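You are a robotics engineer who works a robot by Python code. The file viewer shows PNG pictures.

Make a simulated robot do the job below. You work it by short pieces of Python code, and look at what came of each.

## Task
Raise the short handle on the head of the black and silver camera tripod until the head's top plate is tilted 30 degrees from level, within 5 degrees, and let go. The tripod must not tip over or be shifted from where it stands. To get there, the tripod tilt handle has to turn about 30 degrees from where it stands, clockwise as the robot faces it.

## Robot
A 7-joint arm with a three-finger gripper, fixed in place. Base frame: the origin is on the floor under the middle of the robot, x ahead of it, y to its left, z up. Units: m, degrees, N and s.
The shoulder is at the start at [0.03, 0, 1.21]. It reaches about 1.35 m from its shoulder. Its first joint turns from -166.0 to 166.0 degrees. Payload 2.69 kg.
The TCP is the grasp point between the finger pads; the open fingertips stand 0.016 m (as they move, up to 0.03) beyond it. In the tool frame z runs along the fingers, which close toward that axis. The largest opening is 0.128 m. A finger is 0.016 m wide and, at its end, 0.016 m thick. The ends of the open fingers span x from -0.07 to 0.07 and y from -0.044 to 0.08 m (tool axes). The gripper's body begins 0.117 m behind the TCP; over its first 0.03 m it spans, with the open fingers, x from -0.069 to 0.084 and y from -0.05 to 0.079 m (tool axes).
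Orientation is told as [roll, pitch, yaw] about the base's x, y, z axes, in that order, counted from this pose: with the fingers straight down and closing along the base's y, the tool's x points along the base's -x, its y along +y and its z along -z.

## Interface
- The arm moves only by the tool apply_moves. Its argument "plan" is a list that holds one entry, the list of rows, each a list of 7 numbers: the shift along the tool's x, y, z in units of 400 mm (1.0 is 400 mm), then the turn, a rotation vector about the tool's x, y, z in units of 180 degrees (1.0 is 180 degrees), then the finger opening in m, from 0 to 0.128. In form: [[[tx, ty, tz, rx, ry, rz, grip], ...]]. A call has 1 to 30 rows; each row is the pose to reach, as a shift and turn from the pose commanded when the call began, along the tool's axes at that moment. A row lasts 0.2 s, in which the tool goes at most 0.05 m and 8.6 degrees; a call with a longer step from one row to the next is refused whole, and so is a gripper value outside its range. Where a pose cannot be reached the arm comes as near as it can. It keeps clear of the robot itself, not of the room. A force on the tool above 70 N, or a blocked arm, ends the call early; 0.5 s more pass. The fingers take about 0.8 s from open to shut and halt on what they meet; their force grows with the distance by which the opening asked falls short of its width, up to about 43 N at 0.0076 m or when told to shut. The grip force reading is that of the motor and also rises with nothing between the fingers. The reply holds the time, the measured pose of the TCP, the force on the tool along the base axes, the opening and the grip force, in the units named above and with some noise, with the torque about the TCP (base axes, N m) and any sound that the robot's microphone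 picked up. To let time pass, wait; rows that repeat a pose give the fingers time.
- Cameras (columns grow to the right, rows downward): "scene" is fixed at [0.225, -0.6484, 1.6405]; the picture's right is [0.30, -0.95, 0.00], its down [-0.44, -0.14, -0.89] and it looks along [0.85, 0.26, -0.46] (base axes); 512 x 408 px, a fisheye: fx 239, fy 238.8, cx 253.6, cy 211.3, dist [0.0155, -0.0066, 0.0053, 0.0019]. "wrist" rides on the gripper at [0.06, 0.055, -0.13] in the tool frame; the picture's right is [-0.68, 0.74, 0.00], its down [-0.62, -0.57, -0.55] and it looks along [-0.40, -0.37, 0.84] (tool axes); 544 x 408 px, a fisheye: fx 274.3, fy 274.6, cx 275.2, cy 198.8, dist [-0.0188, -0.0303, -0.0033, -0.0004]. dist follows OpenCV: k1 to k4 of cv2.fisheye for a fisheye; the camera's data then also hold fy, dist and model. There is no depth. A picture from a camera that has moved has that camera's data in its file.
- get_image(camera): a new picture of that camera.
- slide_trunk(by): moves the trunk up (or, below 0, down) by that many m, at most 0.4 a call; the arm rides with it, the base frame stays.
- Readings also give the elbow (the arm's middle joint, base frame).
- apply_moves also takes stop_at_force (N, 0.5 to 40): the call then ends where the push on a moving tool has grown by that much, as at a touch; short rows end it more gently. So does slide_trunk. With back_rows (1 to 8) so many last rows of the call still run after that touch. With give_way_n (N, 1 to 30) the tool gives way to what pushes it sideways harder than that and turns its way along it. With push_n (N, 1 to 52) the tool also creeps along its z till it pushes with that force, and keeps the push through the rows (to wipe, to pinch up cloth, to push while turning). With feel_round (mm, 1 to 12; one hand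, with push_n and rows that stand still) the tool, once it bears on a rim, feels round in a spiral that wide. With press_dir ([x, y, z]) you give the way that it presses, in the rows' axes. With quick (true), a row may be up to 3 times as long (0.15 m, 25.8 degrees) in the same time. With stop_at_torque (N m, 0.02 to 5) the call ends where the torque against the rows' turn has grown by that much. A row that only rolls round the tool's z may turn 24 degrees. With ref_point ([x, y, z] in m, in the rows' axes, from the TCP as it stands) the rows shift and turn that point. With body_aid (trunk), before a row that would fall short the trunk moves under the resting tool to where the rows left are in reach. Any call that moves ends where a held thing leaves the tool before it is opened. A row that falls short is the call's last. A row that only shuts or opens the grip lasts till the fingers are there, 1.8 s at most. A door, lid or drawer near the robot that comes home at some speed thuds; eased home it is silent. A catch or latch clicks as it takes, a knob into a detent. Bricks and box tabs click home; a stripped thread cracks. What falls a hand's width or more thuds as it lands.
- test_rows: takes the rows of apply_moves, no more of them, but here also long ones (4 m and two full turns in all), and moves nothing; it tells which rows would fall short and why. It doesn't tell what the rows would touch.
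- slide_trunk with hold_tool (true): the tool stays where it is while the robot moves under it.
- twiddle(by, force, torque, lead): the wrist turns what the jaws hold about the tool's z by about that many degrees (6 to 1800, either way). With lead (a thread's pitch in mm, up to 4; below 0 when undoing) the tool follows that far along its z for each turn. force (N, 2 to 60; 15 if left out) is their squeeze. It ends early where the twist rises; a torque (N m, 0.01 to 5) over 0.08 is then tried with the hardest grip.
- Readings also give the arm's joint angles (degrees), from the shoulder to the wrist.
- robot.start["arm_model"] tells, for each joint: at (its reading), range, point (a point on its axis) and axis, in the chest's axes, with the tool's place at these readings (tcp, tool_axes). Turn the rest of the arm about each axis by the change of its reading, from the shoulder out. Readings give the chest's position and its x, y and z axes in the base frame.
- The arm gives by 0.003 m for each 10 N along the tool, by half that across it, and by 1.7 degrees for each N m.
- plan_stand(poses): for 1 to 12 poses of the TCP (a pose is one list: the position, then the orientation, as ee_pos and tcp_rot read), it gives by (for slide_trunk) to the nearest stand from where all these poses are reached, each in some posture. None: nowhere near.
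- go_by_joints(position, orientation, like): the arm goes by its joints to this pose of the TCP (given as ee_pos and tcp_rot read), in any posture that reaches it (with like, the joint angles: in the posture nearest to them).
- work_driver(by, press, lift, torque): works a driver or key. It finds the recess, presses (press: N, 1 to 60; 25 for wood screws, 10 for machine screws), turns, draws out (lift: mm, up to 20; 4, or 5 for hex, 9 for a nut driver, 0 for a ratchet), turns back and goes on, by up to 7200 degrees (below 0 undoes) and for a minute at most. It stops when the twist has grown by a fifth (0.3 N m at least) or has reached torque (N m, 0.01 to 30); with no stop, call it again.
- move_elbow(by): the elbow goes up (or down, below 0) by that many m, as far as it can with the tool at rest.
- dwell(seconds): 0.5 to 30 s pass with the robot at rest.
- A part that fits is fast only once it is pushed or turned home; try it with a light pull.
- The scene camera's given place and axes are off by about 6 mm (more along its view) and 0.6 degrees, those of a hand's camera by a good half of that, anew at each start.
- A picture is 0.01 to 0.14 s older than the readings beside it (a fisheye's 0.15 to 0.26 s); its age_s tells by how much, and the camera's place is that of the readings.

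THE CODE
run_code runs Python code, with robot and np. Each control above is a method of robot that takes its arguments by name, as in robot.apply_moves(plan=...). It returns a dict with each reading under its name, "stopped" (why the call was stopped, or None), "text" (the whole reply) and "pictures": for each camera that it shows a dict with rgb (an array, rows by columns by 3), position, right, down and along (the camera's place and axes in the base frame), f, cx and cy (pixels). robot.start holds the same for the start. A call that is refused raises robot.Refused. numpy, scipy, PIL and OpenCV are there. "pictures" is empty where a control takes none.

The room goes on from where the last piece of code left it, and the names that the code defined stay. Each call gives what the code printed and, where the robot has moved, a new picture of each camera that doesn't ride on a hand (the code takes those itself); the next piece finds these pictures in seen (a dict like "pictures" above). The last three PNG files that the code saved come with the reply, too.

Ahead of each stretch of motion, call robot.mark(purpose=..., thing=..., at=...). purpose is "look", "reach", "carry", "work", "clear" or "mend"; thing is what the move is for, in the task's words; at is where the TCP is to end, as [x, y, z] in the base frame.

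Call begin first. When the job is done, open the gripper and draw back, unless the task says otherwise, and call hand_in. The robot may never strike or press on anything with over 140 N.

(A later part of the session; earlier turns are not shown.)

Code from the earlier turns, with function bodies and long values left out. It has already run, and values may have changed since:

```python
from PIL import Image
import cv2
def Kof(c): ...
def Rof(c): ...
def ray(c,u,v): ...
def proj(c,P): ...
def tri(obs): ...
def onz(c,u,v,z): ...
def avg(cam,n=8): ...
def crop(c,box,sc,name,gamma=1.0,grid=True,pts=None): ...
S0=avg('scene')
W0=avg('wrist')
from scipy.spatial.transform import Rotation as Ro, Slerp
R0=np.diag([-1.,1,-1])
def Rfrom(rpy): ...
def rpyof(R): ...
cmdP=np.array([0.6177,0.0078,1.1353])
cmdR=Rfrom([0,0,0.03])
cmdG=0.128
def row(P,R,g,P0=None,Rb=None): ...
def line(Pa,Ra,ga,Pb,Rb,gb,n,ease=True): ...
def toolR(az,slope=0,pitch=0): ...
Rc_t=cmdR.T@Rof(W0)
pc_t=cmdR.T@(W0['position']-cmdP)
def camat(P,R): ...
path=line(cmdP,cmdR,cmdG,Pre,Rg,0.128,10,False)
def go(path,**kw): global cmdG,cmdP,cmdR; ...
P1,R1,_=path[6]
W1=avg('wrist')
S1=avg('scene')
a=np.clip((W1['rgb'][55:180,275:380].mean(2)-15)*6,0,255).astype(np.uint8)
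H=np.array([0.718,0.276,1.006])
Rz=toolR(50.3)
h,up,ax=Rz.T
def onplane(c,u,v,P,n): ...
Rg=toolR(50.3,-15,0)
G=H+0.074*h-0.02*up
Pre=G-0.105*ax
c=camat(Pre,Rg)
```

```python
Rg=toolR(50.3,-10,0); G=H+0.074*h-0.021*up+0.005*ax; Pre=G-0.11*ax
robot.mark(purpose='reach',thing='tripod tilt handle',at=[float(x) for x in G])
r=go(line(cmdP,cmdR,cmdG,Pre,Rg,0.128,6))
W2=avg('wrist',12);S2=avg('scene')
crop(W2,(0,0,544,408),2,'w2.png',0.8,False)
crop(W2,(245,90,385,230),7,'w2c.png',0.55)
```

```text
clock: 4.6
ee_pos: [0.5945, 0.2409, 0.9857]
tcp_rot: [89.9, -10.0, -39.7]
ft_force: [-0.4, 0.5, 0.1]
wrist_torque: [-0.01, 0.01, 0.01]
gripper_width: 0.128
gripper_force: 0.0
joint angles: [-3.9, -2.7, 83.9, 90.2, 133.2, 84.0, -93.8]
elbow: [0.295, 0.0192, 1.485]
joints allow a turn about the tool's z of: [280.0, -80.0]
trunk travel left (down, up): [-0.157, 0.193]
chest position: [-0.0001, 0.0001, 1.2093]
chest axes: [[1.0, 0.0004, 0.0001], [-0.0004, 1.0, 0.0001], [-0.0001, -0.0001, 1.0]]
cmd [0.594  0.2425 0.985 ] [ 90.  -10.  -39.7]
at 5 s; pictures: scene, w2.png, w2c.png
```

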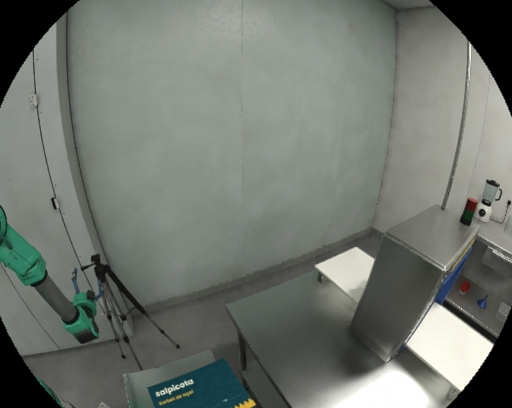

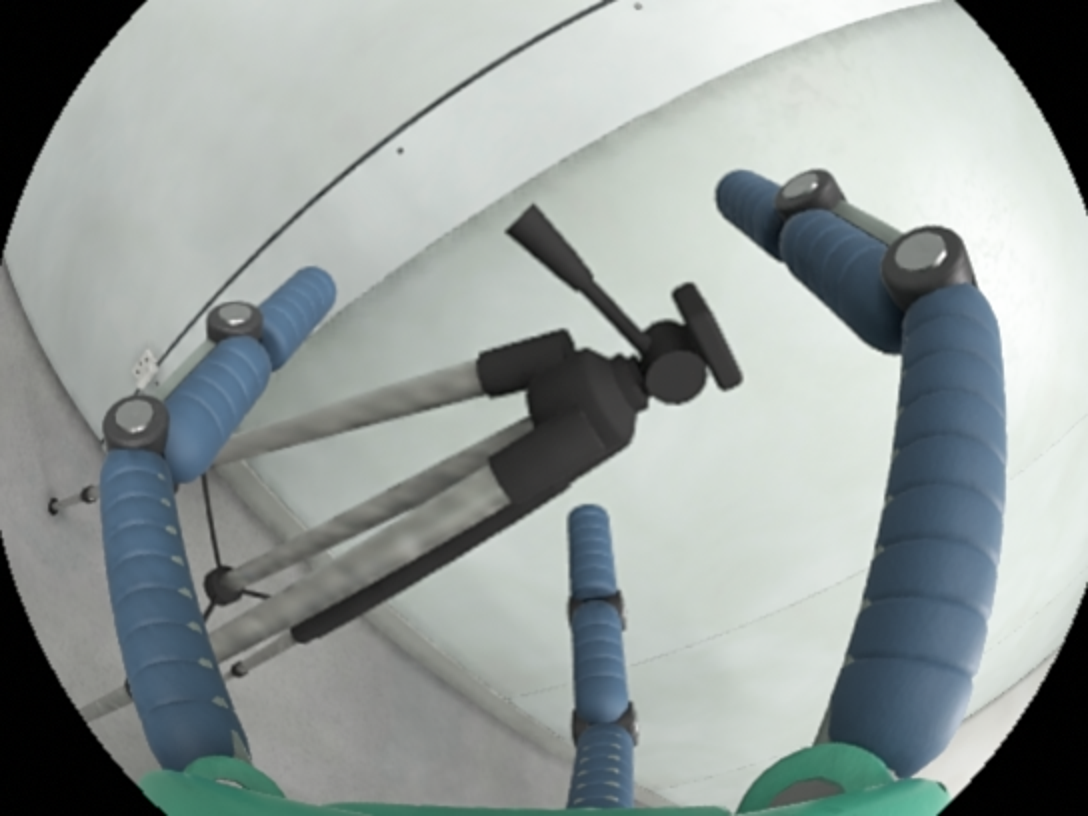

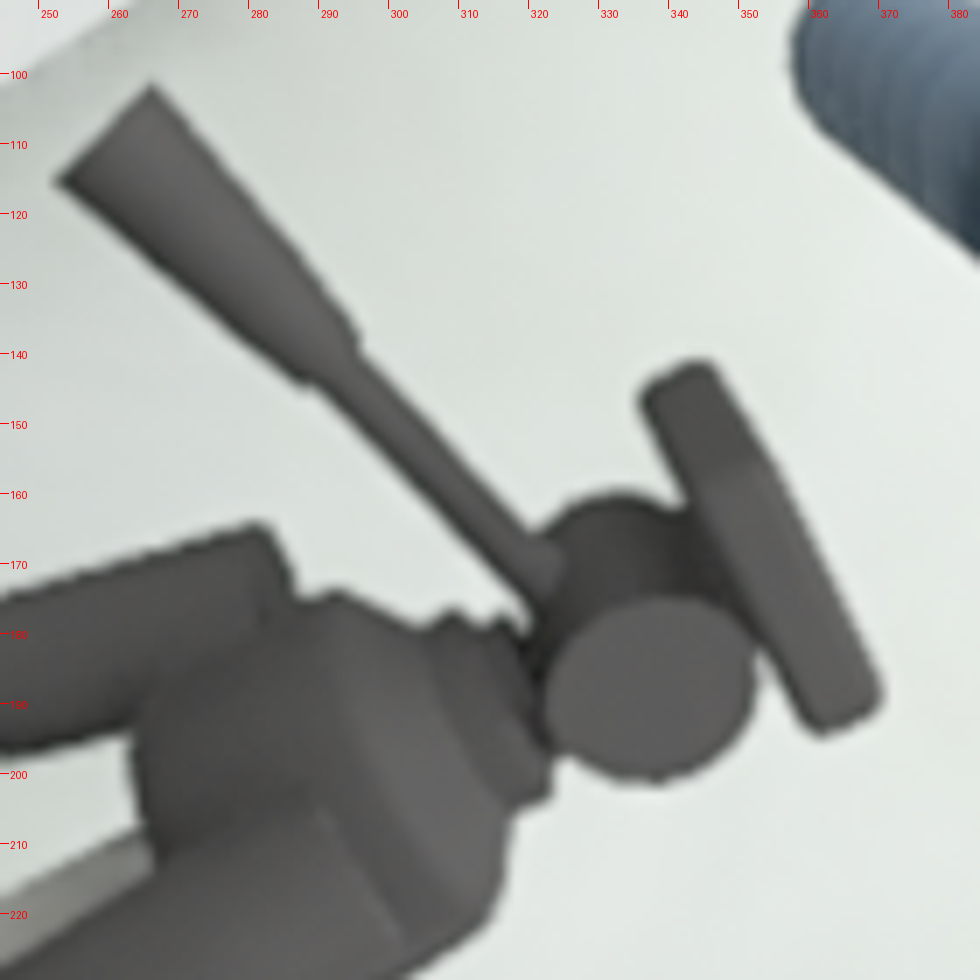

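```python
from scipy.optimize import least_squares
from scipy.spatial import ConvexHull
from scipy import ndimage as ndi
def edgepts(c,poly,frac=0.5,step=6):
    g=(np.asarray(c['rgb'],float).mean(2)/255); sc=6
    poly=np.array(poly,np.float32); x0,y0=np.maximum(poly.min(0).astype(int)-4,0); x1,y1=poly.max(0).astype(int)+4
    sub=g[y0:y1,x0:x1]; hi=np.median(sub[sub>0.6]); lo=np.median(sub[(sub<0.3)&(sub>0.05)])
    big=cv2.resize(sub,None,fx=sc,fy=sc,interpolation=cv2.INTER_CUBIC)
    cs,_=cv2.findContours((big<lo+frac*(hi-lo)).astype(np.uint8),cv2.RETR_LIST,cv2.CHAIN_APPROX_NONE)
    p=np.concatenate([k[::step,0] for k in cs]).astype(float); p=(p+.5)/sc-.5+[x0,y0]
    return np.array([q for q in p if cv2.pointPolygonTest(poly,(float(q[0]),float(q[1])),False)>0])
E0=np.concatenate([edgepts(W0,[(481,14),(488,14),(496,22),(522,54),(520,65),(510,66),(510,72),(521,73),(521,92),(490,85),(487,74),(486,70),(491,41),(486,36)])])
E1=np.concatenate([edgepts(W1,[(278,70),(295,58),(303,68),(290,76),(284,76)]),edgepts(W1,[(286,84),(306,74),(345,108),(362,110),(375,147),(366,168),(327,167),(328,150),(326,136),(320,130)])])
E2=edgepts(W2,[(247,115),(266,96),(350,136),(376,190),(360,200),(340,206),(326,202),(326,190),(321,176),(315,174),(285,152)])
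th=np.linspace(0,2*np.pi,40,endpoint=False); cs_,sn_=np.cos(th),np.sin(th)
sph=np.array([[i,j,k] for i in(0,.5,1) for j in(0,.5,1) for k in (0,.5,1) if max(i,j,k)==1]); sph=sph/np.linalg.norm(sph,axis=1)[:,None]
names=['Hx','Hy','Hz','az','tilt','rd','ld','pu','pa','pb','pc','pr','ho','hu','hs','hy','rr','s1','s2','r1','r2','rm','ph','pz']
p0=dict(Hx=.718,Hy=.276,Hz=1.006,az=50.3,tilt=0,rd=.013,ld=.02,pu=.022,pa=.024,pb=.005,pc=.019,pr=.002,ho=0.002,hu=-.005,hs=-7.5,hy=0,rr=.003,s1=.054,s2=.096,r1=.005,r2=.008,rm=.0065,ph=0,pz=0)
def frames(p):
    Rh=toolR(p['az'],p['tilt']); Hc=np.array([p['Hx'],p['Hy'],p['Hz']])
    Rl=Rh@Ro.from_euler('ZY',[p['hs'],p['hy']],degrees=True).as_matrix(); Ol=Hc+Rh@[0,p['hu'],p['ho']]
    return Hc,Rh,Ol,Rl
def parts(p):
    Hc,Rh,Ol,Rl=frames(p)
    disc=lambda z: np.stack([p['rd']*cs_,p['rd']*sn_,0*th+z],1)@Rh.T+Hc
    ring=lambda s,r: np.stack([0*th+s,r*cs_,r*sn_],1)@Rl.T+Ol
    pl=np.concatenate([(np.array([p['pa'],p['pb'],p['pc']])-p['pr']+sph*p['pr'])*[i,j,k] for i in(-1,1) for j in(-1,1) for k in(-1,1)])+[p['ph'],p['pu'],p['pz']]
    return [np.concatenate([disc(-p['ld']),disc(p['ld'])]),pl@Rh.T+Hc,np.concatenate([ring(0.005,p['rr']),ring(p['s1']+.003,p['rr'])]),np.concatenate([ring(p['s1'],p['r1']),ring(p['s1']+.015,p['rm']),ring(p['s2'],p['r2'])])],disc(-p['ld'])
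def sd(c,X,E):
    eq=ConvexHull(proj(c,X)).equations
    return (E@eq[:,:2].T+eq[:,2]).max(1)
def corr(c,e,e2=None):
    c=dict(c); M=Rof(c); c['position']=c['position']+M@e[:3]; M=M@Ro.from_rotvec(np.radians(e[3:6])).as_matrix()
    if e2 is not None: c['position']=c['position']+e2[:3]; M=Ro.from_rotvec(np.radians(e2[3:6])).as_matrix()@M
    c['right'],c['down'],c['along']=M.T; return c
def blob(c,u,v,r=4):
    g=np.asarray(c['rgb'],float).mean(2); u=int(round(u));v=int(round(v)); y0=max(v-r,0)
    sub=g[y0:v+r+1,u-r:u+r+1]; wgt=np.clip(sub.min()+0.5*(np.median(sub)-sub.min())-sub,0,None); cy,cx=ndi.center_of_mass(wgt); return (u-r+cx,y0+cy)
feat=[{0:blob(W0,276,28),1:blob(W1,41.5,235.5)},{0:blob(W0,368,2.5),1:blob(W1,95,140.5),2:blob(W2,26.5,253)},{0:blob(W0,351.5,88.5),1:blob(W1,137,236.5)},{1:blob(W1,289,28.5),2:blob(W2,200,75)},
      {0:blob(W0,381,5.5),1:blob(W1,113,138),2:blob(W2,44.5,246.5,6)},{1:blob(W1,153,230),2:blob(W2,119,334.5,6)}]
print(feat)
Ws=[W0,W1,W2];Es=[E0,E1,E2]
for f in feat: print(tri([(Ws[i],*uv) for i,uv in f.items()]))
crop(W0,(454,0,544,100),9,'a.png',0.55,pts=E0);crop(W1,(270,50,385,180),7,'b.png',0.55,pts=E1);crop(W2,(245,90,385,230),7,'c.png',0.55,pts=E2)
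```

```text
[{0: (np.float64(275.23987351302515), np.float64(27.78933895497666)), 1: (np.float64(40.92653125991749), np.float64(235.72310377657885))}, {0: (np.float64(367.30297638304756), np.float64(1.8018440634098998)), 1: (np.float64(94.04127610590363), np.float64(140.6230883078441)), 2: (np.float64(25.802047781569964), np.float64(253.29764267005316))}, {0: (np.float64(351.446412037037), np.float64(88.94473379629629)), 1: (np.float64(135.8463963963964), np.float64(236.82012012012012))}, {1: (np.float64(288.9418086500655), np.float64(28.634469200524247)), 2: (np.float64(199.67810337211014), np.float64(74.9503754969813))}, {0: (np.float64(378.98162765378333), np.float64(4.735710397387044)), 1: (np.float64(111.2509078026747), np.float64(138.22779204676291)), 2: (np.float64(42.163523834606266), np.float64(247.3105082960232))}, {1: (np.float64(151.31869979450775), np.float64(230.5387633102933)), 2: (np.float64(117.47481789802289), np.float64(335.1264308012487))}]
(array([0.5163, 0.1072, 0.022 ]), [array([ 1.4, -0.1]), array([-0.9,  1.1])])
(array([0.665 , 0.5193, 0.0356]), [array([ 1.2, -0.4]), array([-0.4,  0.8]), array([-0.1,  0.8])])
(array([ 0.9668,  0.1865, -0.0198]), [array([ 1.2, -0.3]), array([-0.7,  1.1])])
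(array([0.8164, 0.6638, 0.8508]), [array([ 0., -0.]), array([-0., -0.])])
(array([0.6761, 0.4602, 0.2834]), [array([ 1.5, -0.6]), array([-0.6,  0.8]), array([0. , 1.2])])
(array([0.894 , 0.2093, 0.2774]), [array([-0.1,  0.1]), array([ 0. , -0.1])])
at 5 s; pictures: a.png, b.png, c.png
```

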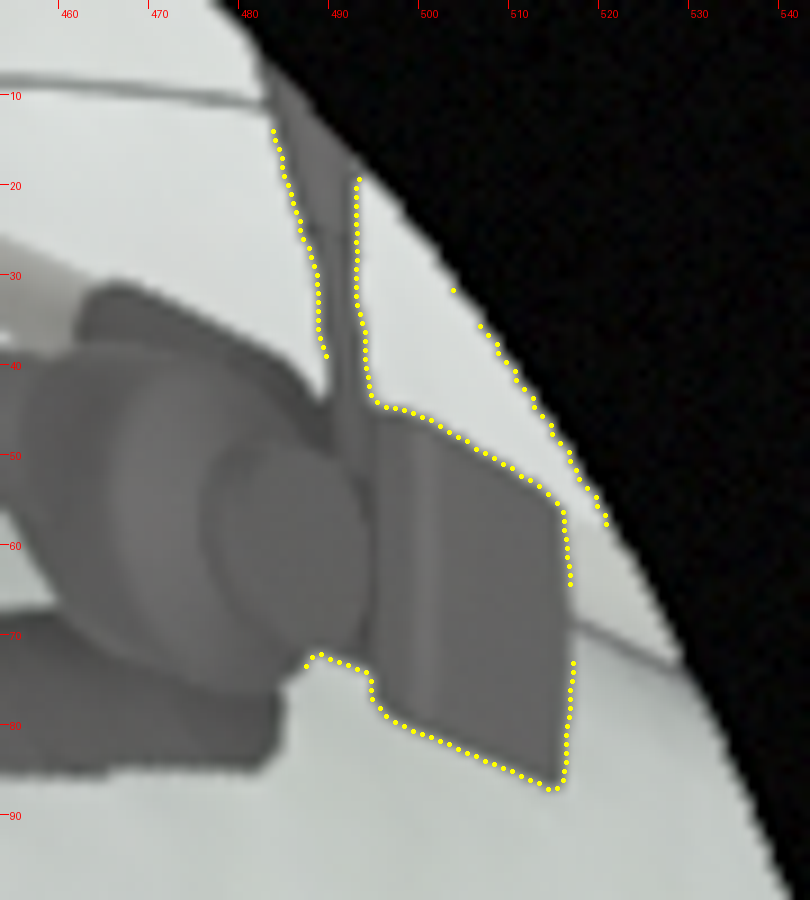

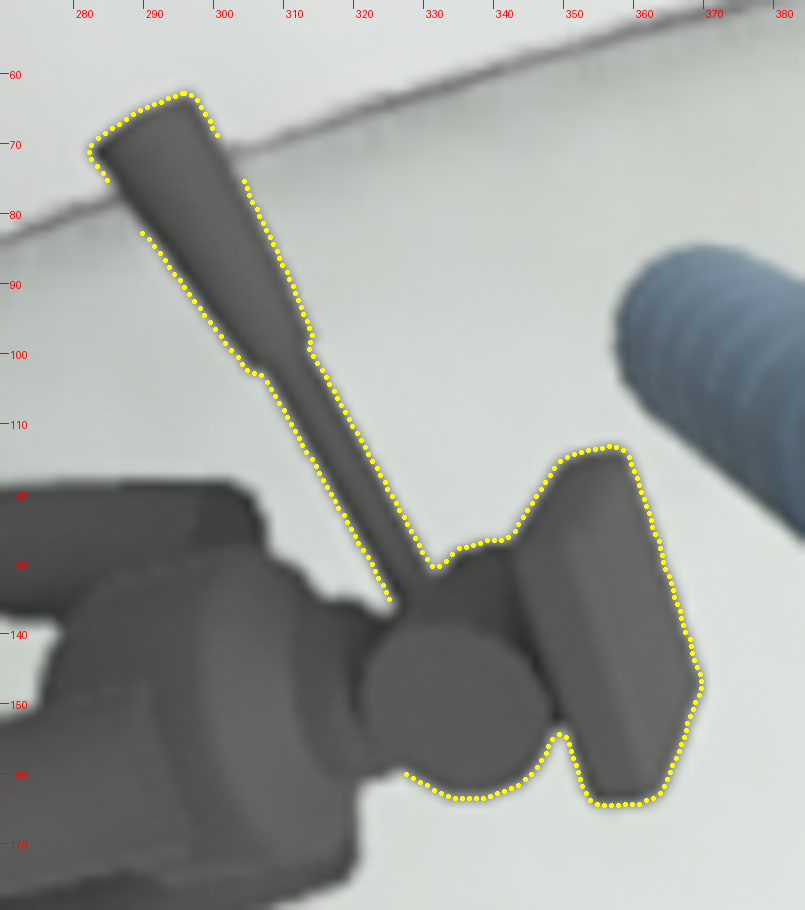

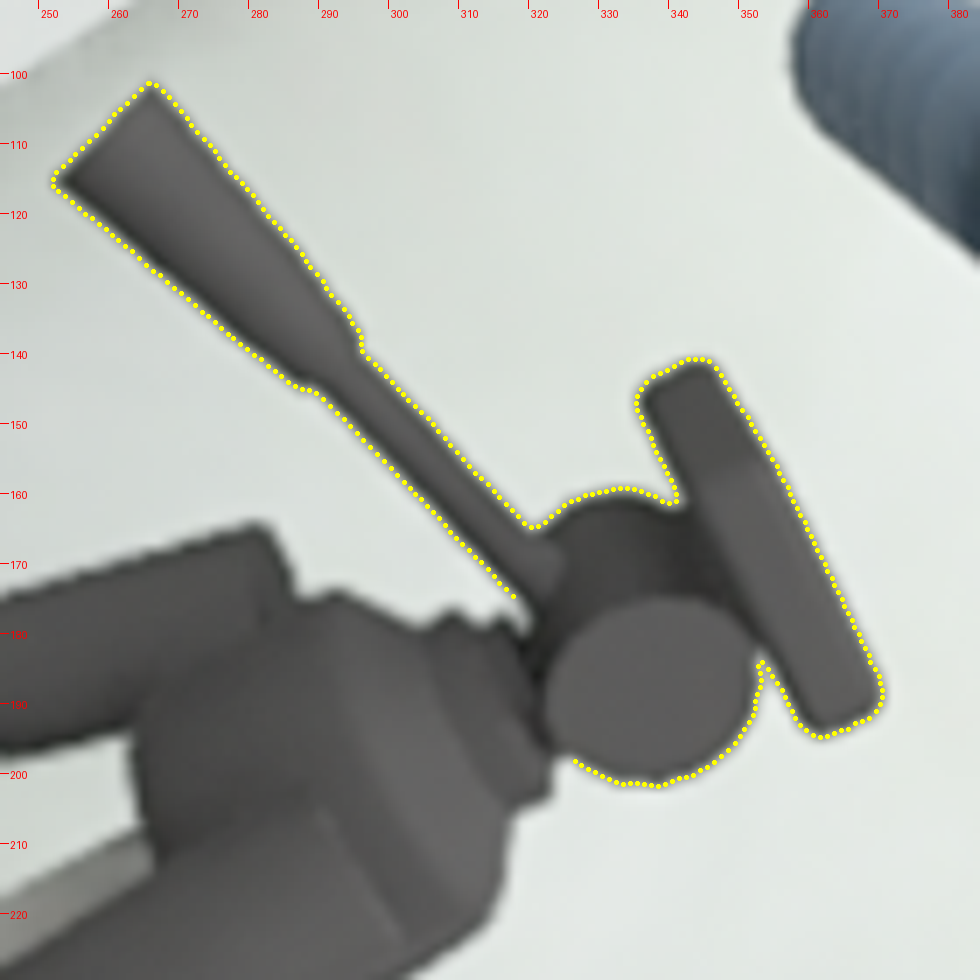

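```python
E0=np.array([q for q in E0 if not (q[0]>500 and q[1]<32+(q[0]-503)*1.5+2.5) and not (q[0]<489.5 and q[1]>70)])
Es=[E0,E1,E2]
scl={k:(1. if k in('az','tilt','hs','hy') else 0.001) for k in names}
def fit(Ws,Es,feat,p0):
    F0=np.array([tri([(Ws[i],*uv) for i,uv in f.items()])[0] for f in feat]); n=len(names); m=len(Ws)
    def unpack(x):
        p={k:p0[k]+x[i]*scl[k] for i,k in enumerate(names)}
        e=x[n:n+6]*([.002]*3+[.25]*3); e2=x[n+6:n+6+6*m].reshape(m,6)*([.0004]*3+[.05]*3)
        F=F0+x[n+6+6*m:].reshape(-1,3)*0.01
        return p,e,[corr(c,e,q) for c,q in zip(Ws,e2)],F
    def res(x):
        p,e,cams,F=unpack(x); P,_=parts(p); out=[]
        for c,E in zip(cams,Es): out.append(np.min([sd(c,X,E) for X in P],0)/0.6)
        for f,X in zip(feat,F):
            for i,uv in f.items(): out.append((proj(cams[i],X)[0]-uv)/0.6)
        out.append((F[:3,2]-0.012)/0.006)
        out.append(x[n:n+6+6*m]); out.append(x[:n]/10); out.append([p['ph']/.001,p['pz']/.001,p['hy']/2])
        return np.concatenate(out)
    s=least_squares(res,np.zeros(n+6+6*m+3*len(feat)),loss='soft_l1',f_scale=2,diff_step=None,max_nfev=60)
    cov=np.linalg.inv(s.jac.T@s.jac); p,e,cams,F=unpack(s.x)
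    print('cost',s.cost,len(s.fun)); print({k:(round(float(p[k]),4),round(float(np.sqrt(cov[i,i])*scl[k]),4)) for i,k in enumerate(names)}); print(e,F,F[:3].mean(0))
    return p,e,cams,F
pf,ef,cams,Ff=fit(Ws,Es,feat,p0)
def outline(c,p):
    P,d=parts(p); o=[proj(c,d)]
    for X in P:
        q=proj(c,X); v=q[ConvexHull(q).vertices]
        for a,b in zip(v,np.roll(v,1,0)): o.append(np.linspace(a,b,max(2,int(np.linalg.norm(a-b)/2))))
    return np.concatenate(o)
crop(W0,(454,0,544,100),9,'a.png',0.55,pts=outline(cams[0],pf));crop(W1,(270,50,385,180),7,'b.png',0.55,pts=outline(cams[1],pf));crop(W2,(245,90,385,230),7,'c.png',0.55,pts=outline(cams[2],pf))
```

```text
cost 44.886737135774624 777
{'Hx': (0.7189, 0.0021), 'Hy': (0.2728, 0.0012), 'Hz': (1.0076, 0.0016), 'az': (49.5868, 0.5188), 'tilt': (-0.1646, 0.2934), 'rd': (0.0147, 0.0002), 'ld': (0.0168, 0.0005), 'pu': (0.022, 0.0002), 'pa': (0.0227, 0.0002), 'pb': (0.0067, 0.0001), 'pc': (0.0201, 0.0003), 'pr': (0.004, 0.0004), 'ho': (0.0032, 0.0009), 'hu': (-0.0058, 0.0003), 'hs': (-11.9745, 0.336), 'hy': (-6.2704, 0.7971), 'rr': (0.0042, 0.0001), 's1': (0.0558, 0.0005), 's2': (0.1, 0.0007), 'r1': (0.0056, 0.0002), 'r2': (0.0097, 0.0001), 'rm': (0.0076, 0.0001), 'ph': (0.0028, 0.0003), 'pz': (0.0009, 0.0005)}
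[-0.0001  0.0004 -0.0002 -0.2023  0.1614 -0.0918] [[0.52   0.105  0.012 ]
 [0.6721 0.525  0.0128]
 [0.9597 0.1826 0.0111]
 [0.8174 0.6604 0.8505]
 [0.6793 0.4597 0.2813]
 [0.9027 0.2058 0.2655]] [0.7172 0.2708 0.012 ]
at 5 s; pictures: a.png, b.png, c.png
```

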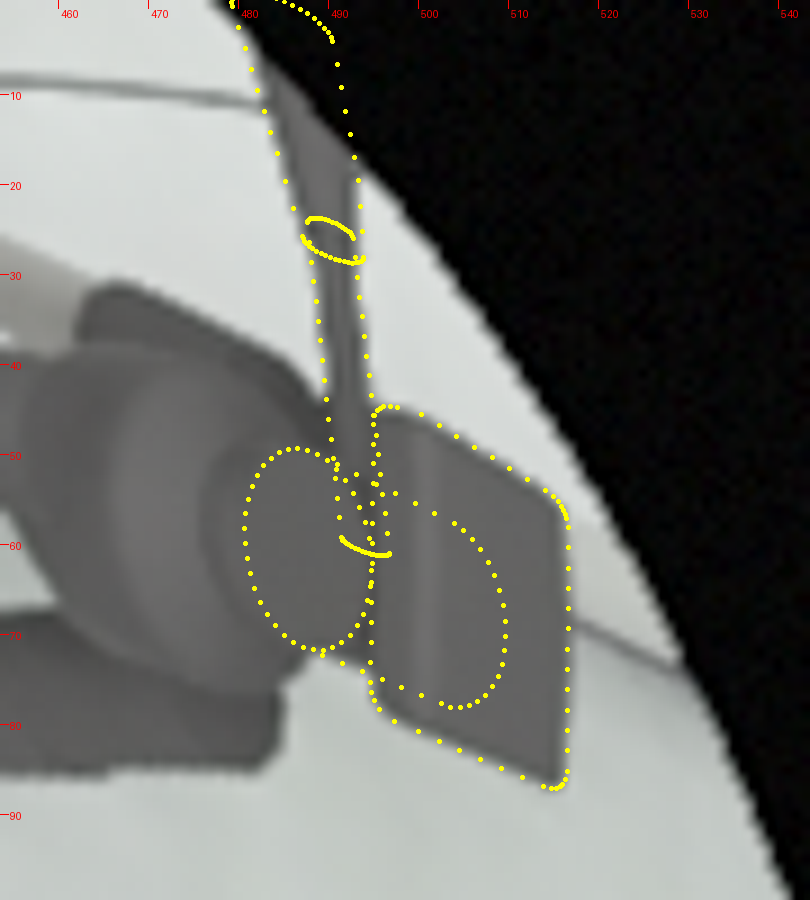

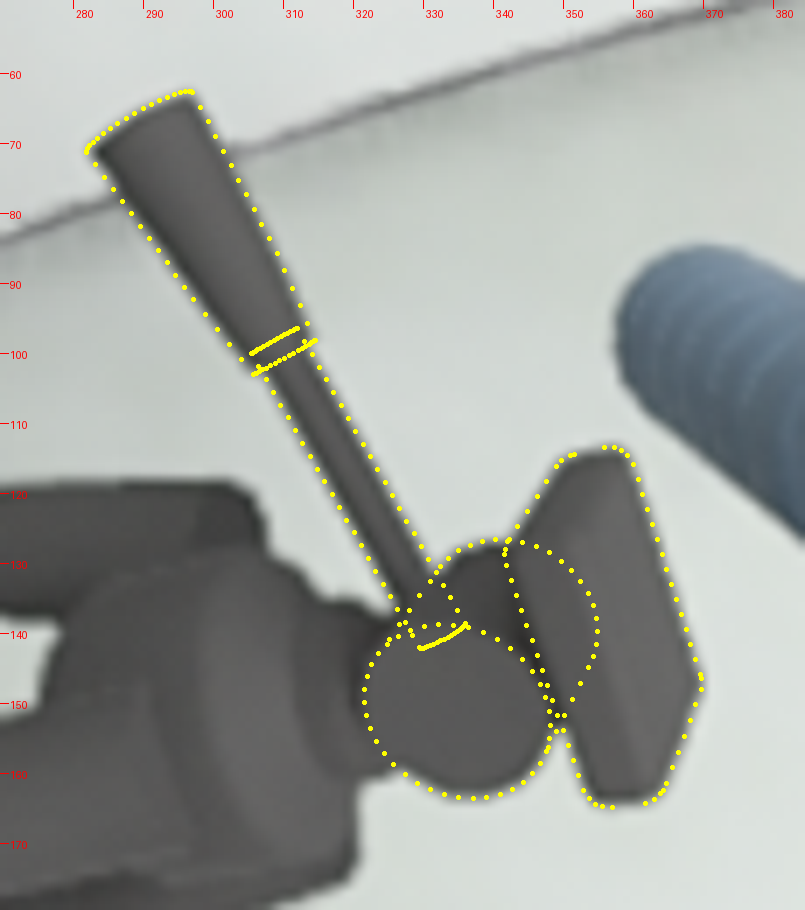

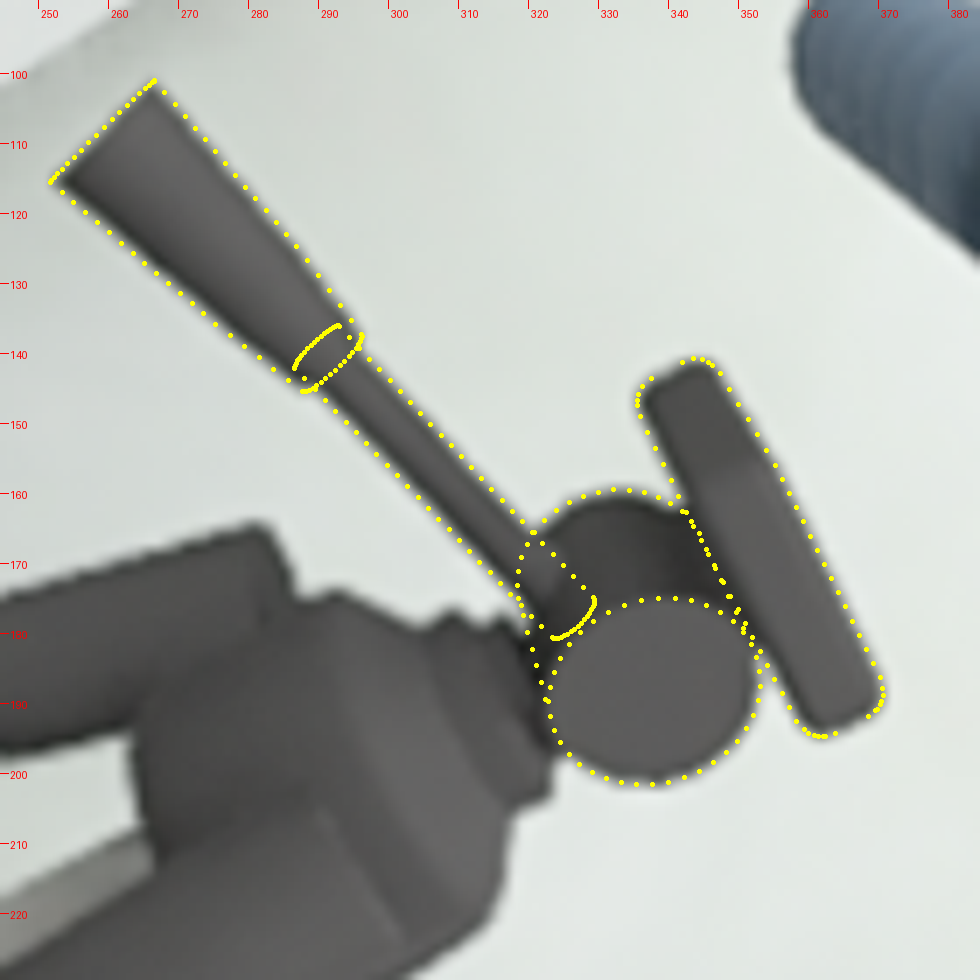

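```python
Hc,Rh,Ol,Rl=frames(pf); Rz=toolR(pf['az']); h,up,ax=Rz.T
for nm,a,b in [('left leg top',(304,119),(281.5,164.5)),('left leg sleeve end',(265,128),(240,187)),('near leg top',(290,147),(290,205)),('near sleeve end',(250,168),(250,240))]:
    P,e=tri([(cams[1],*a),(cams[2],*b)]); print(nm,Rz.T@(P-Hc),e)
for uv in [(292,173.5),(304,179),(316,215),(263,195)]:
    print(uv,Rz.T@(onplane(cams[2],*uv,Hc,(Hc-cams[2]['position'])*[1,1,0])-Hc))
C=Ol+Rl[:,0]*0.077
Rg=toolR(pf['az'],-16.5,0)
G=C-Rg@np.array([0,0.005,0.008])
print('C',C,Rz.T@(C-Hc),'G',G)
for g in (0.06,0.045,0.025):
    rho=g/2+0.008
    print(g,[Rz.T@(G+Rg@np.array([-rho*.866,-rho/2,z])-Hc) for z in (0,0.022)])
```

```text
left leg top [ 0.0306 -0.0435  0.028 ] [array([ 0. , -0.1]), array([-0.,  0.])]
left leg sleeve end [ 0.0376 -0.0908  0.0123] [array([ 0.2, -0.5]), array([0. , 0.7])]
near leg top [ 0.0181 -0.0429 -0.0296] [array([-0.7,  1.7]), array([ 0.1, -2.2])]
near sleeve end [ 0.0131 -0.089  -0.0482] [array([ 0.1, -0.1]), array([-0. ,  0.2])]
(292, 173.5) [ 0.0224 -0.0361  0.0134]
(304, 179) [ 0.0132 -0.0277  0.0079]
(316, 215) [-0.0196 -0.0336 -0.0117]
(263, 195) [ 0.0179 -0.0747  0.0107]
C [0.6695 0.3301 0.9857] [ 0.0748 -0.0219  0.0116] G [0.6654 0.3231 0.9809]
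0.06 [array([ 0.0364, -0.0356,  0.0036]), array([ 0.0364, -0.0356,  0.0256])]
0.045 [array([ 0.0437, -0.0338,  0.0036]), array([ 0.0437, -0.0338,  0.0256])]
0.025 [array([ 0.0535, -0.0315,  0.0036]), array([ 0.0535, -0.0315,  0.0256])]
at 5 s; pictures: none, as the robot has not moved
```

```python
Pt0=np.array([0.6177,0.0078,1.1353]); Rt0=R0
rad=Rt0@np.array([-.866,-.5,0]); nrm=np.cross(rad,[0,0,1])
for uv in [(112,237),(124,245),(121.5,246),(127.3,255),(124.8,255.5),(128,264)]:
    q=onplane(S0,*uv,Pt0,nrm)-Pt0; print(uv,round(q@rad,4),round(-q[2],4))
for uv,off in [((460,126),.011),((401,95),.010),((368,97),0),((452,380),0),((440,160),0)]:
    q=Rt0.T@(onplane(cams[0],*uv,Pt0+Rt0[:,0]*off,Rt0[:,0])-Pt0); print(uv,q)
rad=Rt0@np.array([.866,-.5,0]); nrm=Rt0@np.array([.5,.866,0])
for uv,off in [((66.5,208),.011),((117,157.5),.010),((156,144),0),((100,380),0),((93,228),0)]:
    q=onplane(cams[0],*uv,Pt0+nrm*off,nrm)-Pt0; print(uv,round(q@rad,4),round(-q[2],4))
crop(S2,(55,245,135,345),10,'s2.png',0.6)
```

```text
(112, 237) 0.0373 -0.097
(124, 245) 0.0697 -0.0499
(121.5, 246) 0.0598 -0.0498
(127.3, 255) 0.0696 -0.0055
(124.8, 255.5) 0.06 -0.0076
(128, 264) 0.0606 0.0325
(460, 126) [ 0.011   0.0817 -0.0648]
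(401, 95) [ 0.01    0.0804 -0.0209]
(368, 97) [0.     0.0734 0.0265]
(452, 380) [ 0.      0.0464 -0.1204]
(440, 160) [ 0.      0.0722 -0.0581]
(66.5, 208) 0.0835 -0.0675
(117, 157.5) 0.0829 -0.0243
(156, 144) 0.0775 0.0179
(100, 380) 0.0498 -0.117
(93, 228) 0.075 -0.0622
at 5 s; pictures: s2.png
```

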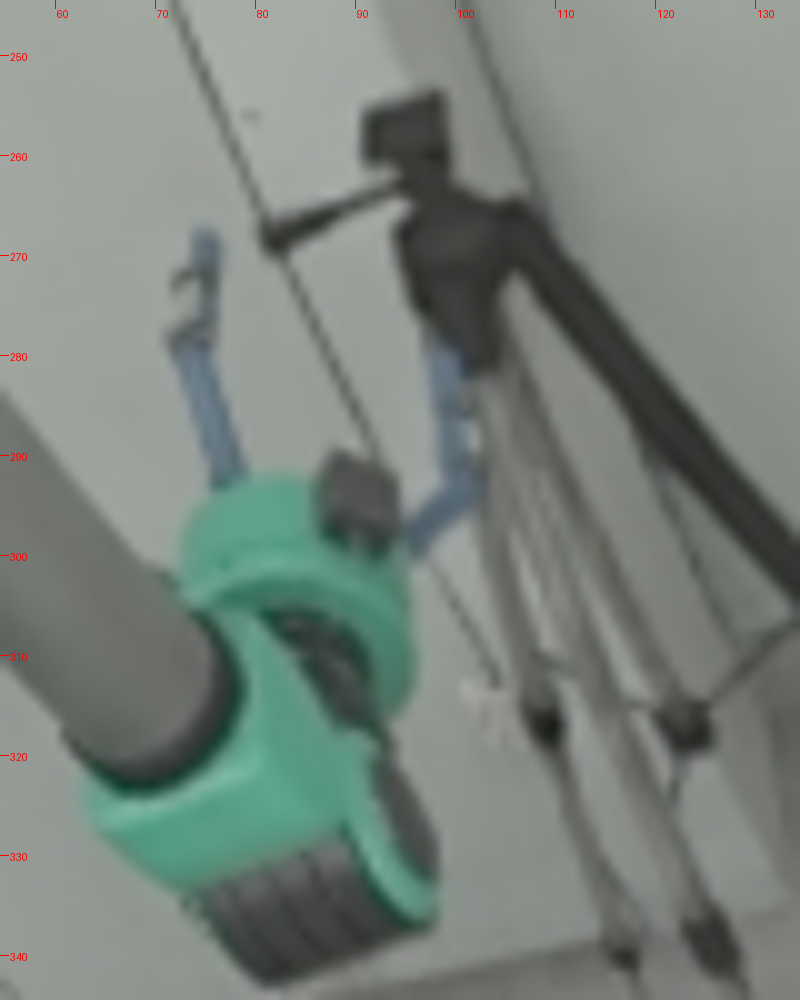

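```python
def fingerpts(g,tipz=0.029):
    rho=g/2+0.008; out=[]; t=np.linspace(0,2*np.pi,16,endpoint=False)
    for angd in (90,210,330):
        e=np.array([np.cos(np.radians(angd)),np.sin(np.radians(angd)),0]); n=np.array([-e[1],e[0],0]); z=np.array([0,0,1.])
        for zz in np.linspace(tipz-0.09,tipz-0.002,16): out.append(e*rho+z*zz+0.008*(np.outer(np.cos(t),e)+np.outer(np.sin(t),n)))
        for zz in (tipz-0.04,tipz-0.083):
            for w_ in(-.011,0,.011): out.append(e*(rho+.01)+z*zz+n*w_+0.009*(np.outer(np.cos(t),e)+np.outer(np.sin(t),z)))
        for s in np.linspace(0,1,8): out.append(e*((rho+.01)*(1-s)+.042*s)+z*((tipz-.083)*(1-s)-.125*s)+0.009*(np.outer(np.cos(t),e)+np.outer(np.sin(t),n)))
    for zz in(-.117,-.15): out.append(np.stack([.055*np.cos(t),.055*np.sin(t),0*t+zz],1))
    return np.concatenate(out)
def clear(P,R,g):
    X=P+fingerpts(g)@R.T; q=X-Hc; r=np.hypot(q[:,0],q[:,1])
    hub=np.hypot(np.maximum(r-0.026,0),np.maximum(np.maximum(q[:,2]+0.031,-0.075-q[:,2]),0)).min()
    o=[hub]
    for f in Ff[:3]:
        d=(f-Hc)*[1,1,0];d/=np.linalg.norm(d);A=Hc+d*0.03+[0,0,-.052];u=(f-A)/np.linalg.norm(f-A)
        s=np.clip((X-A)@u,0,1);o.append(np.linalg.norm(X-A-np.outer(s,u),axis=1).min()-0.016)
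    return np.array(o)
for s_,yaw,pitch,dz,g in [(.077,0,0,.008,.042),(.078,6,0,.012,.04),(.078,12,0,.012,.04),(.078,6,15,.012,.04),(.078,12,10,.010,.04),(.078,12,10,.010,.044),(.078,6,20,.010,.044)]:
    C=Ol+Rl[:,0]*s_; R_=toolR(pf['az']+yaw,-16.5,pitch); G_=C-R_@[0,.005,dz]
    print(s_,yaw,pitch,dz,g,np.min([clear(G_-R_[:,2]*b,R_,g) for b in np.linspace(0,.05,11)],0))
```

```text
0.077 0 0 0.008 0.042 [0.0017 0.0087 0.0047 0.0431]
0.078 6 0 0.012 0.04 [0.0012 0.0059 0.0057 0.0429]
0.078 12 0 0.012 0.04 [0.     0.0007 0.0012 0.0401]
0.078 6 15 0.012 0.04 [0.0041 0.0124 0.0051 0.0474]
0.078 12 10 0.01 0.04 [0.     0.0062 0.0057 0.0424]
0.078 12 10 0.01 0.044 [0.     0.0043 0.0047 0.0404]
0.078 6 20 0.01 0.044 [0.0028 0.0126 0.0022 0.0465]
at 5 s; pictures: none, as the robot has not moved
```

```python
for s_,yaw,pitch,dz,g in [(.078,-6,0,.012,.04),(.078,-12,0,.012,.04),(.078,-6,15,.012,.04),(.078,-12,10,.010,.04),(.078,-12,10,.012,.04),(.078,-12,10,.010,.044),(.078,-6,10,.012,.04),(.079,-12,5,.013,.04),(.079,-18,0,.013,.04)]:
    C=Ol+Rl[:,0]*s_; R_=toolR(pf['az']+yaw,-16.5,pitch); G_=C-R_@[0,.005,dz]
    print(s_,yaw,pitch,dz,g,np.min([clear(G_-R_[:,2]*b,R_,g) for b in np.linspace(0,.05,11)],0))
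```

```text
0.078 -6 0 0.012 0.04 [0.007  0.0144 0.0055 0.0496]
0.078 -12 0 0.012 0.04 [0.011  0.0176 0.0044 0.0519]
0.078 -6 15 0.012 0.04 [0.0127 0.018  0.0035 0.0517]
0.078 -12 10 0.01 0.04 [0.0133 0.0194 0.0029 0.0508]
0.078 -12 10 0.012 0.04 [0.0137 0.0197 0.0038 0.0512]
0.078 -12 10 0.01 0.044 [0.0117 0.0174 0.0013 0.0489]
0.078 -6 10 0.012 0.04 [0.0111 0.0168 0.0037 0.0521]
0.079 -12 5 0.013 0.04 [0.014  0.0194 0.0048 0.0525]
0.079 -18 0 0.013 0.04 [0.0141 0.0213 0.0053 0.0521]
at 5 s; pictures: none, as the robot has not moved
```

```python
C=Ol+Rl[:,0]*0.078; Rg=toolR(pf['az']-10,-16.5,0); G=C-Rg@[0,.005,.012]
print(G,rpyof(Rg))
def arc(P,R,g,deg,n,Hc_=None,ax_=None):
    Hc_=Hc if Hc_ is None else Hc_; ax_=ax if ax_ is None else ax_; out=[]
    for i in range(1,n+1):
        t=i/n; t=0.5*t+0.5*(3*t*t-2*t**3); Q=Ro.from_rotvec(ax_*np.radians(deg*t)).as_matrix(); out.append((Hc_+Q@(P-Hc_),Q@R,g))
    return out
p1=line(cmdP,cmdR,0.04,G-0.04*Rg[:,2],Rg,0.04,9)
full=p1+line(G-0.04*Rg[:,2],Rg,.04,G,Rg,.04,3)+arc(G,Rg,.04,32,8)
print(robot.test_rows(plan=[[row(*p) for p in full]])['text'])
print([clear(P,R,0.128).min().round(3) for P,R,g in p1])
robot.mark(purpose='reach',thing='tripod tilt handle',at=[float(x) for x in G])
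r=go(p1)
W3=avg('wrist',12);S3=avg('scene')
c3=corr(W3,ef)
crop(W3,(0,0,544,408),2,'w3.png',0.8,False)
crop(W3,(210,110,390,290),6,'w3c.png',0.55,pts=outline(c3,pf))
```

```text
[0.6605 0.3221 0.9807] [ 90.     -16.5    -50.4132]
every row is in reach
[np.float64(0.025), np.float64(0.02), np.float64(0.014), np.float64(0.008), np.float64(0.001), np.float64(-0.005), np.float64(-0.011), np.float64(-0.015), np.float64(-0.013)]
clock: 6.8
ee_pos: [0.6307, 0.2944, 0.9799]
tcp_rot: [90.1, -16.7, -50.5]
ft_force: [-0.1, 0.0, 0.1]
wrist_torque: [-0.02, -0.01, 0.05]
gripper_width: 0.0404
gripper_force: 0.1
joint angles: [-17.1, -1.8, 84.7, 87.2, 157.3, 81.0, -102.9]
elbow: [0.2897, 0.0811, 1.4754]
joints allow a turn about the tool's z of: [280.0, -70.0]
trunk travel left (down, up): [-0.157, 0.193]
chest position: [0.0002, -0.0001, 1.2093]
chest axes: [[1.0, 0.0004, -0.0002], [-0.0004, 1.0, 0.0002], [0.0002, -0.0002, 1.0]]
cmd [0.6296 0.2966 0.9807] [ 90.   -16.5  -50.41]
at 7 s; pictures: scene, w3.png, w3c.png
```

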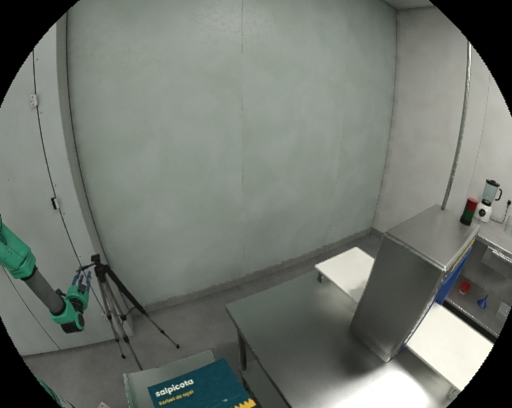

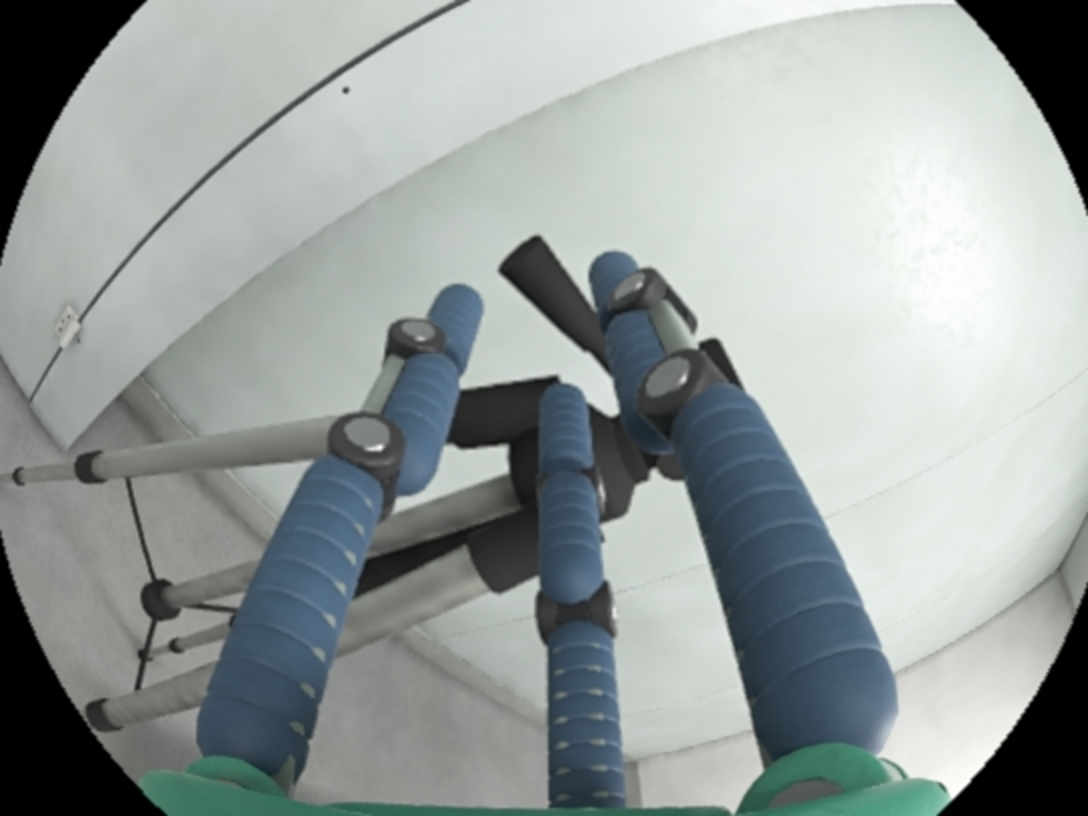

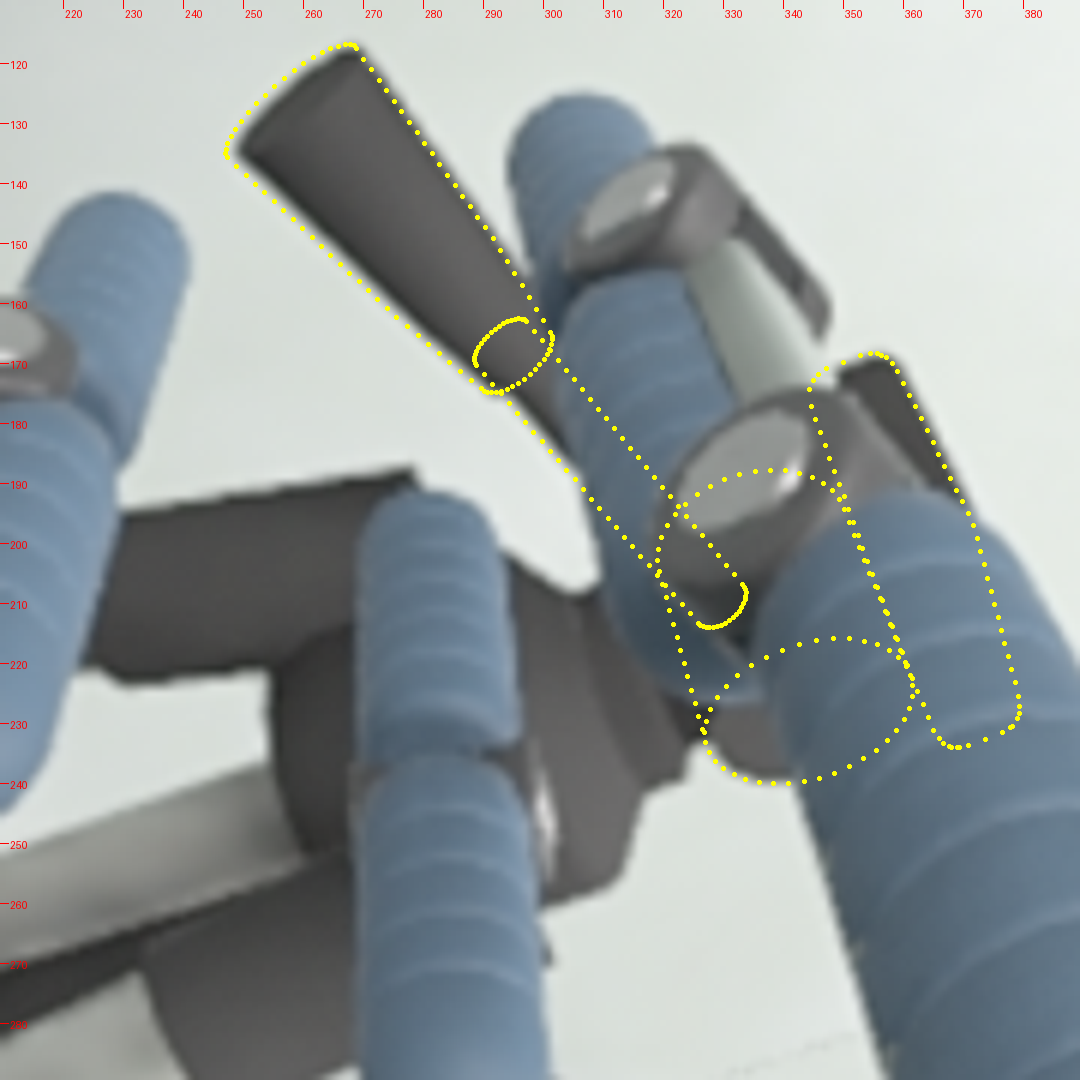

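```python
def toolof(c):
    R=Rof(c)@Rc_t.T; U,_,Vt=np.linalg.svd(R); R=U@Vt; return c['position']-R@pc_t,R
for c in (W0,W1,W2,W3): P,R=toolof(c); print(P,rpyof(R))
print([robot.get_image(camera='wrist')['pictures']['wrist']['position'] for _ in range(3)])
E3=np.concatenate([edgepts(W3,[(243,134),(266,112),(274,118),(291,143),(296,156),(292,165),(303,186),(299,188)]),edgepts(W3,[(349,165),(362,164),(373,190),(366,191),(351,174)]),edgepts(W3,[(327,234),(340,236),(340,243),(327,240)])])
feat2=[dict(f) for f in feat]; feat2[3][3]=blob(W3,172.5,44.5)
pf2,ef2,cams2,Ff2=fit([W0,W1,W2,W3],[E0,E1,E2,E3],feat2,pf)
P3,R3=toolof(W3); c3=corr(W3,ef2)
tips=[(90,(306.5,137.5)),(330,(228.5,154)),(210,(281,203.3))]
def rs(x):
    return np.concatenate([proj(c3,P3+R3@np.array([x[0]+x[3]*np.cos(np.radians(a)),x[1]+x[3]*np.sin(np.radians(a)),x[2]]))[0]-uv for a,uv in tips])
s=least_squares(rs,[0,0,.02,.028]);print(s.x,s.fun)
Hc2,Rh2,Ol2,Rl2=frames(pf2)
for s_ in(pf2['s1'],.078,pf2['s2']): print(s_,R3.T@(Ol2+Rl2[:,0]*s_-P3))
crop(W3,(180,100,390,310),5,'w3c.png',0.55,pts=proj(c3,P3+fingerpts(0.0404)@R3.T))
```

```text
[0.6177 0.0078 1.1353] [-0.    0.    0.03]
[0.585  0.1819 1.03  ] [ 62.2888 -14.3582 -27.5578]
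[0.594  0.2405 0.9862] [ 89.8564 -10.0515 -39.6206]
[0.6305 0.2955 0.9833] [ 90.1331 -16.6978 -50.354 ]
[array([0.4842, 0.2695, 1.0171]), array([0.4842, 0.2695, 1.0171]), array([0.4842, 0.2695, 1.0171])]
cost 50.288645874897256 946
{'Hx': (0.718, 0.0016), 'Hy': (0.2729, 0.0011), 'Hz': (1.0082, 0.0013), 'az': (49.5526, 0.49), 'tilt': (-0.062, 0.2791), 'rd': (0.0147, 0.0002), 'ld': (0.0166, 0.0004), 'pu': (0.022, 0.0002), 'pa': (0.0226, 0.0002), 'pb': (0.0066, 0.0001), 'pc': (0.02, 0.0003), 'pr': (0.004, 0.0003), 'ho': (0.003, 0.0009), 'hu': (-0.0058, 0.0003), 'hs': (-12.0436, 0.3076), 'hy': (-6.2871, 0.7187), 'rr': (0.0042, 0.0001), 's1': (0.0556, 0.0005), 's2': (0.0998, 0.0006), 'r1': (0.0056, 0.0001), 'r2': (0.0096, 0.0001), 'rm': (0.0075, 0.0001), 'ph': (0.0029, 0.0003), 'pz': (0.0008, 0.0005)}
[-0.0003 -0.0003 -0.0006 -0.2336  0.2093 -0.0622] [[0.5204 0.1057 0.012 ]
 [0.6727 0.5258 0.0128]
 [0.9602 0.1832 0.0111]
 [0.8171 0.6596 0.851 ]
 [0.6793 0.4598 0.2831]
 [0.9032 0.2062 0.2655]] [0.7178 0.2716 0.012 ]
[ 0.0599  0.0527 -0.1262  0.0006] [ 0.3137  0.3643 -0.4419  0.1504  0.1184 -0.5778]
0.055602159509091476 [-0.02    0.0018  0.0526]
0.078 [0.0023 0.0036 0.0513]
0.0997811682630999 [0.024  0.0054 0.05  ]
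at 7 s; pictures: w3c.png
```

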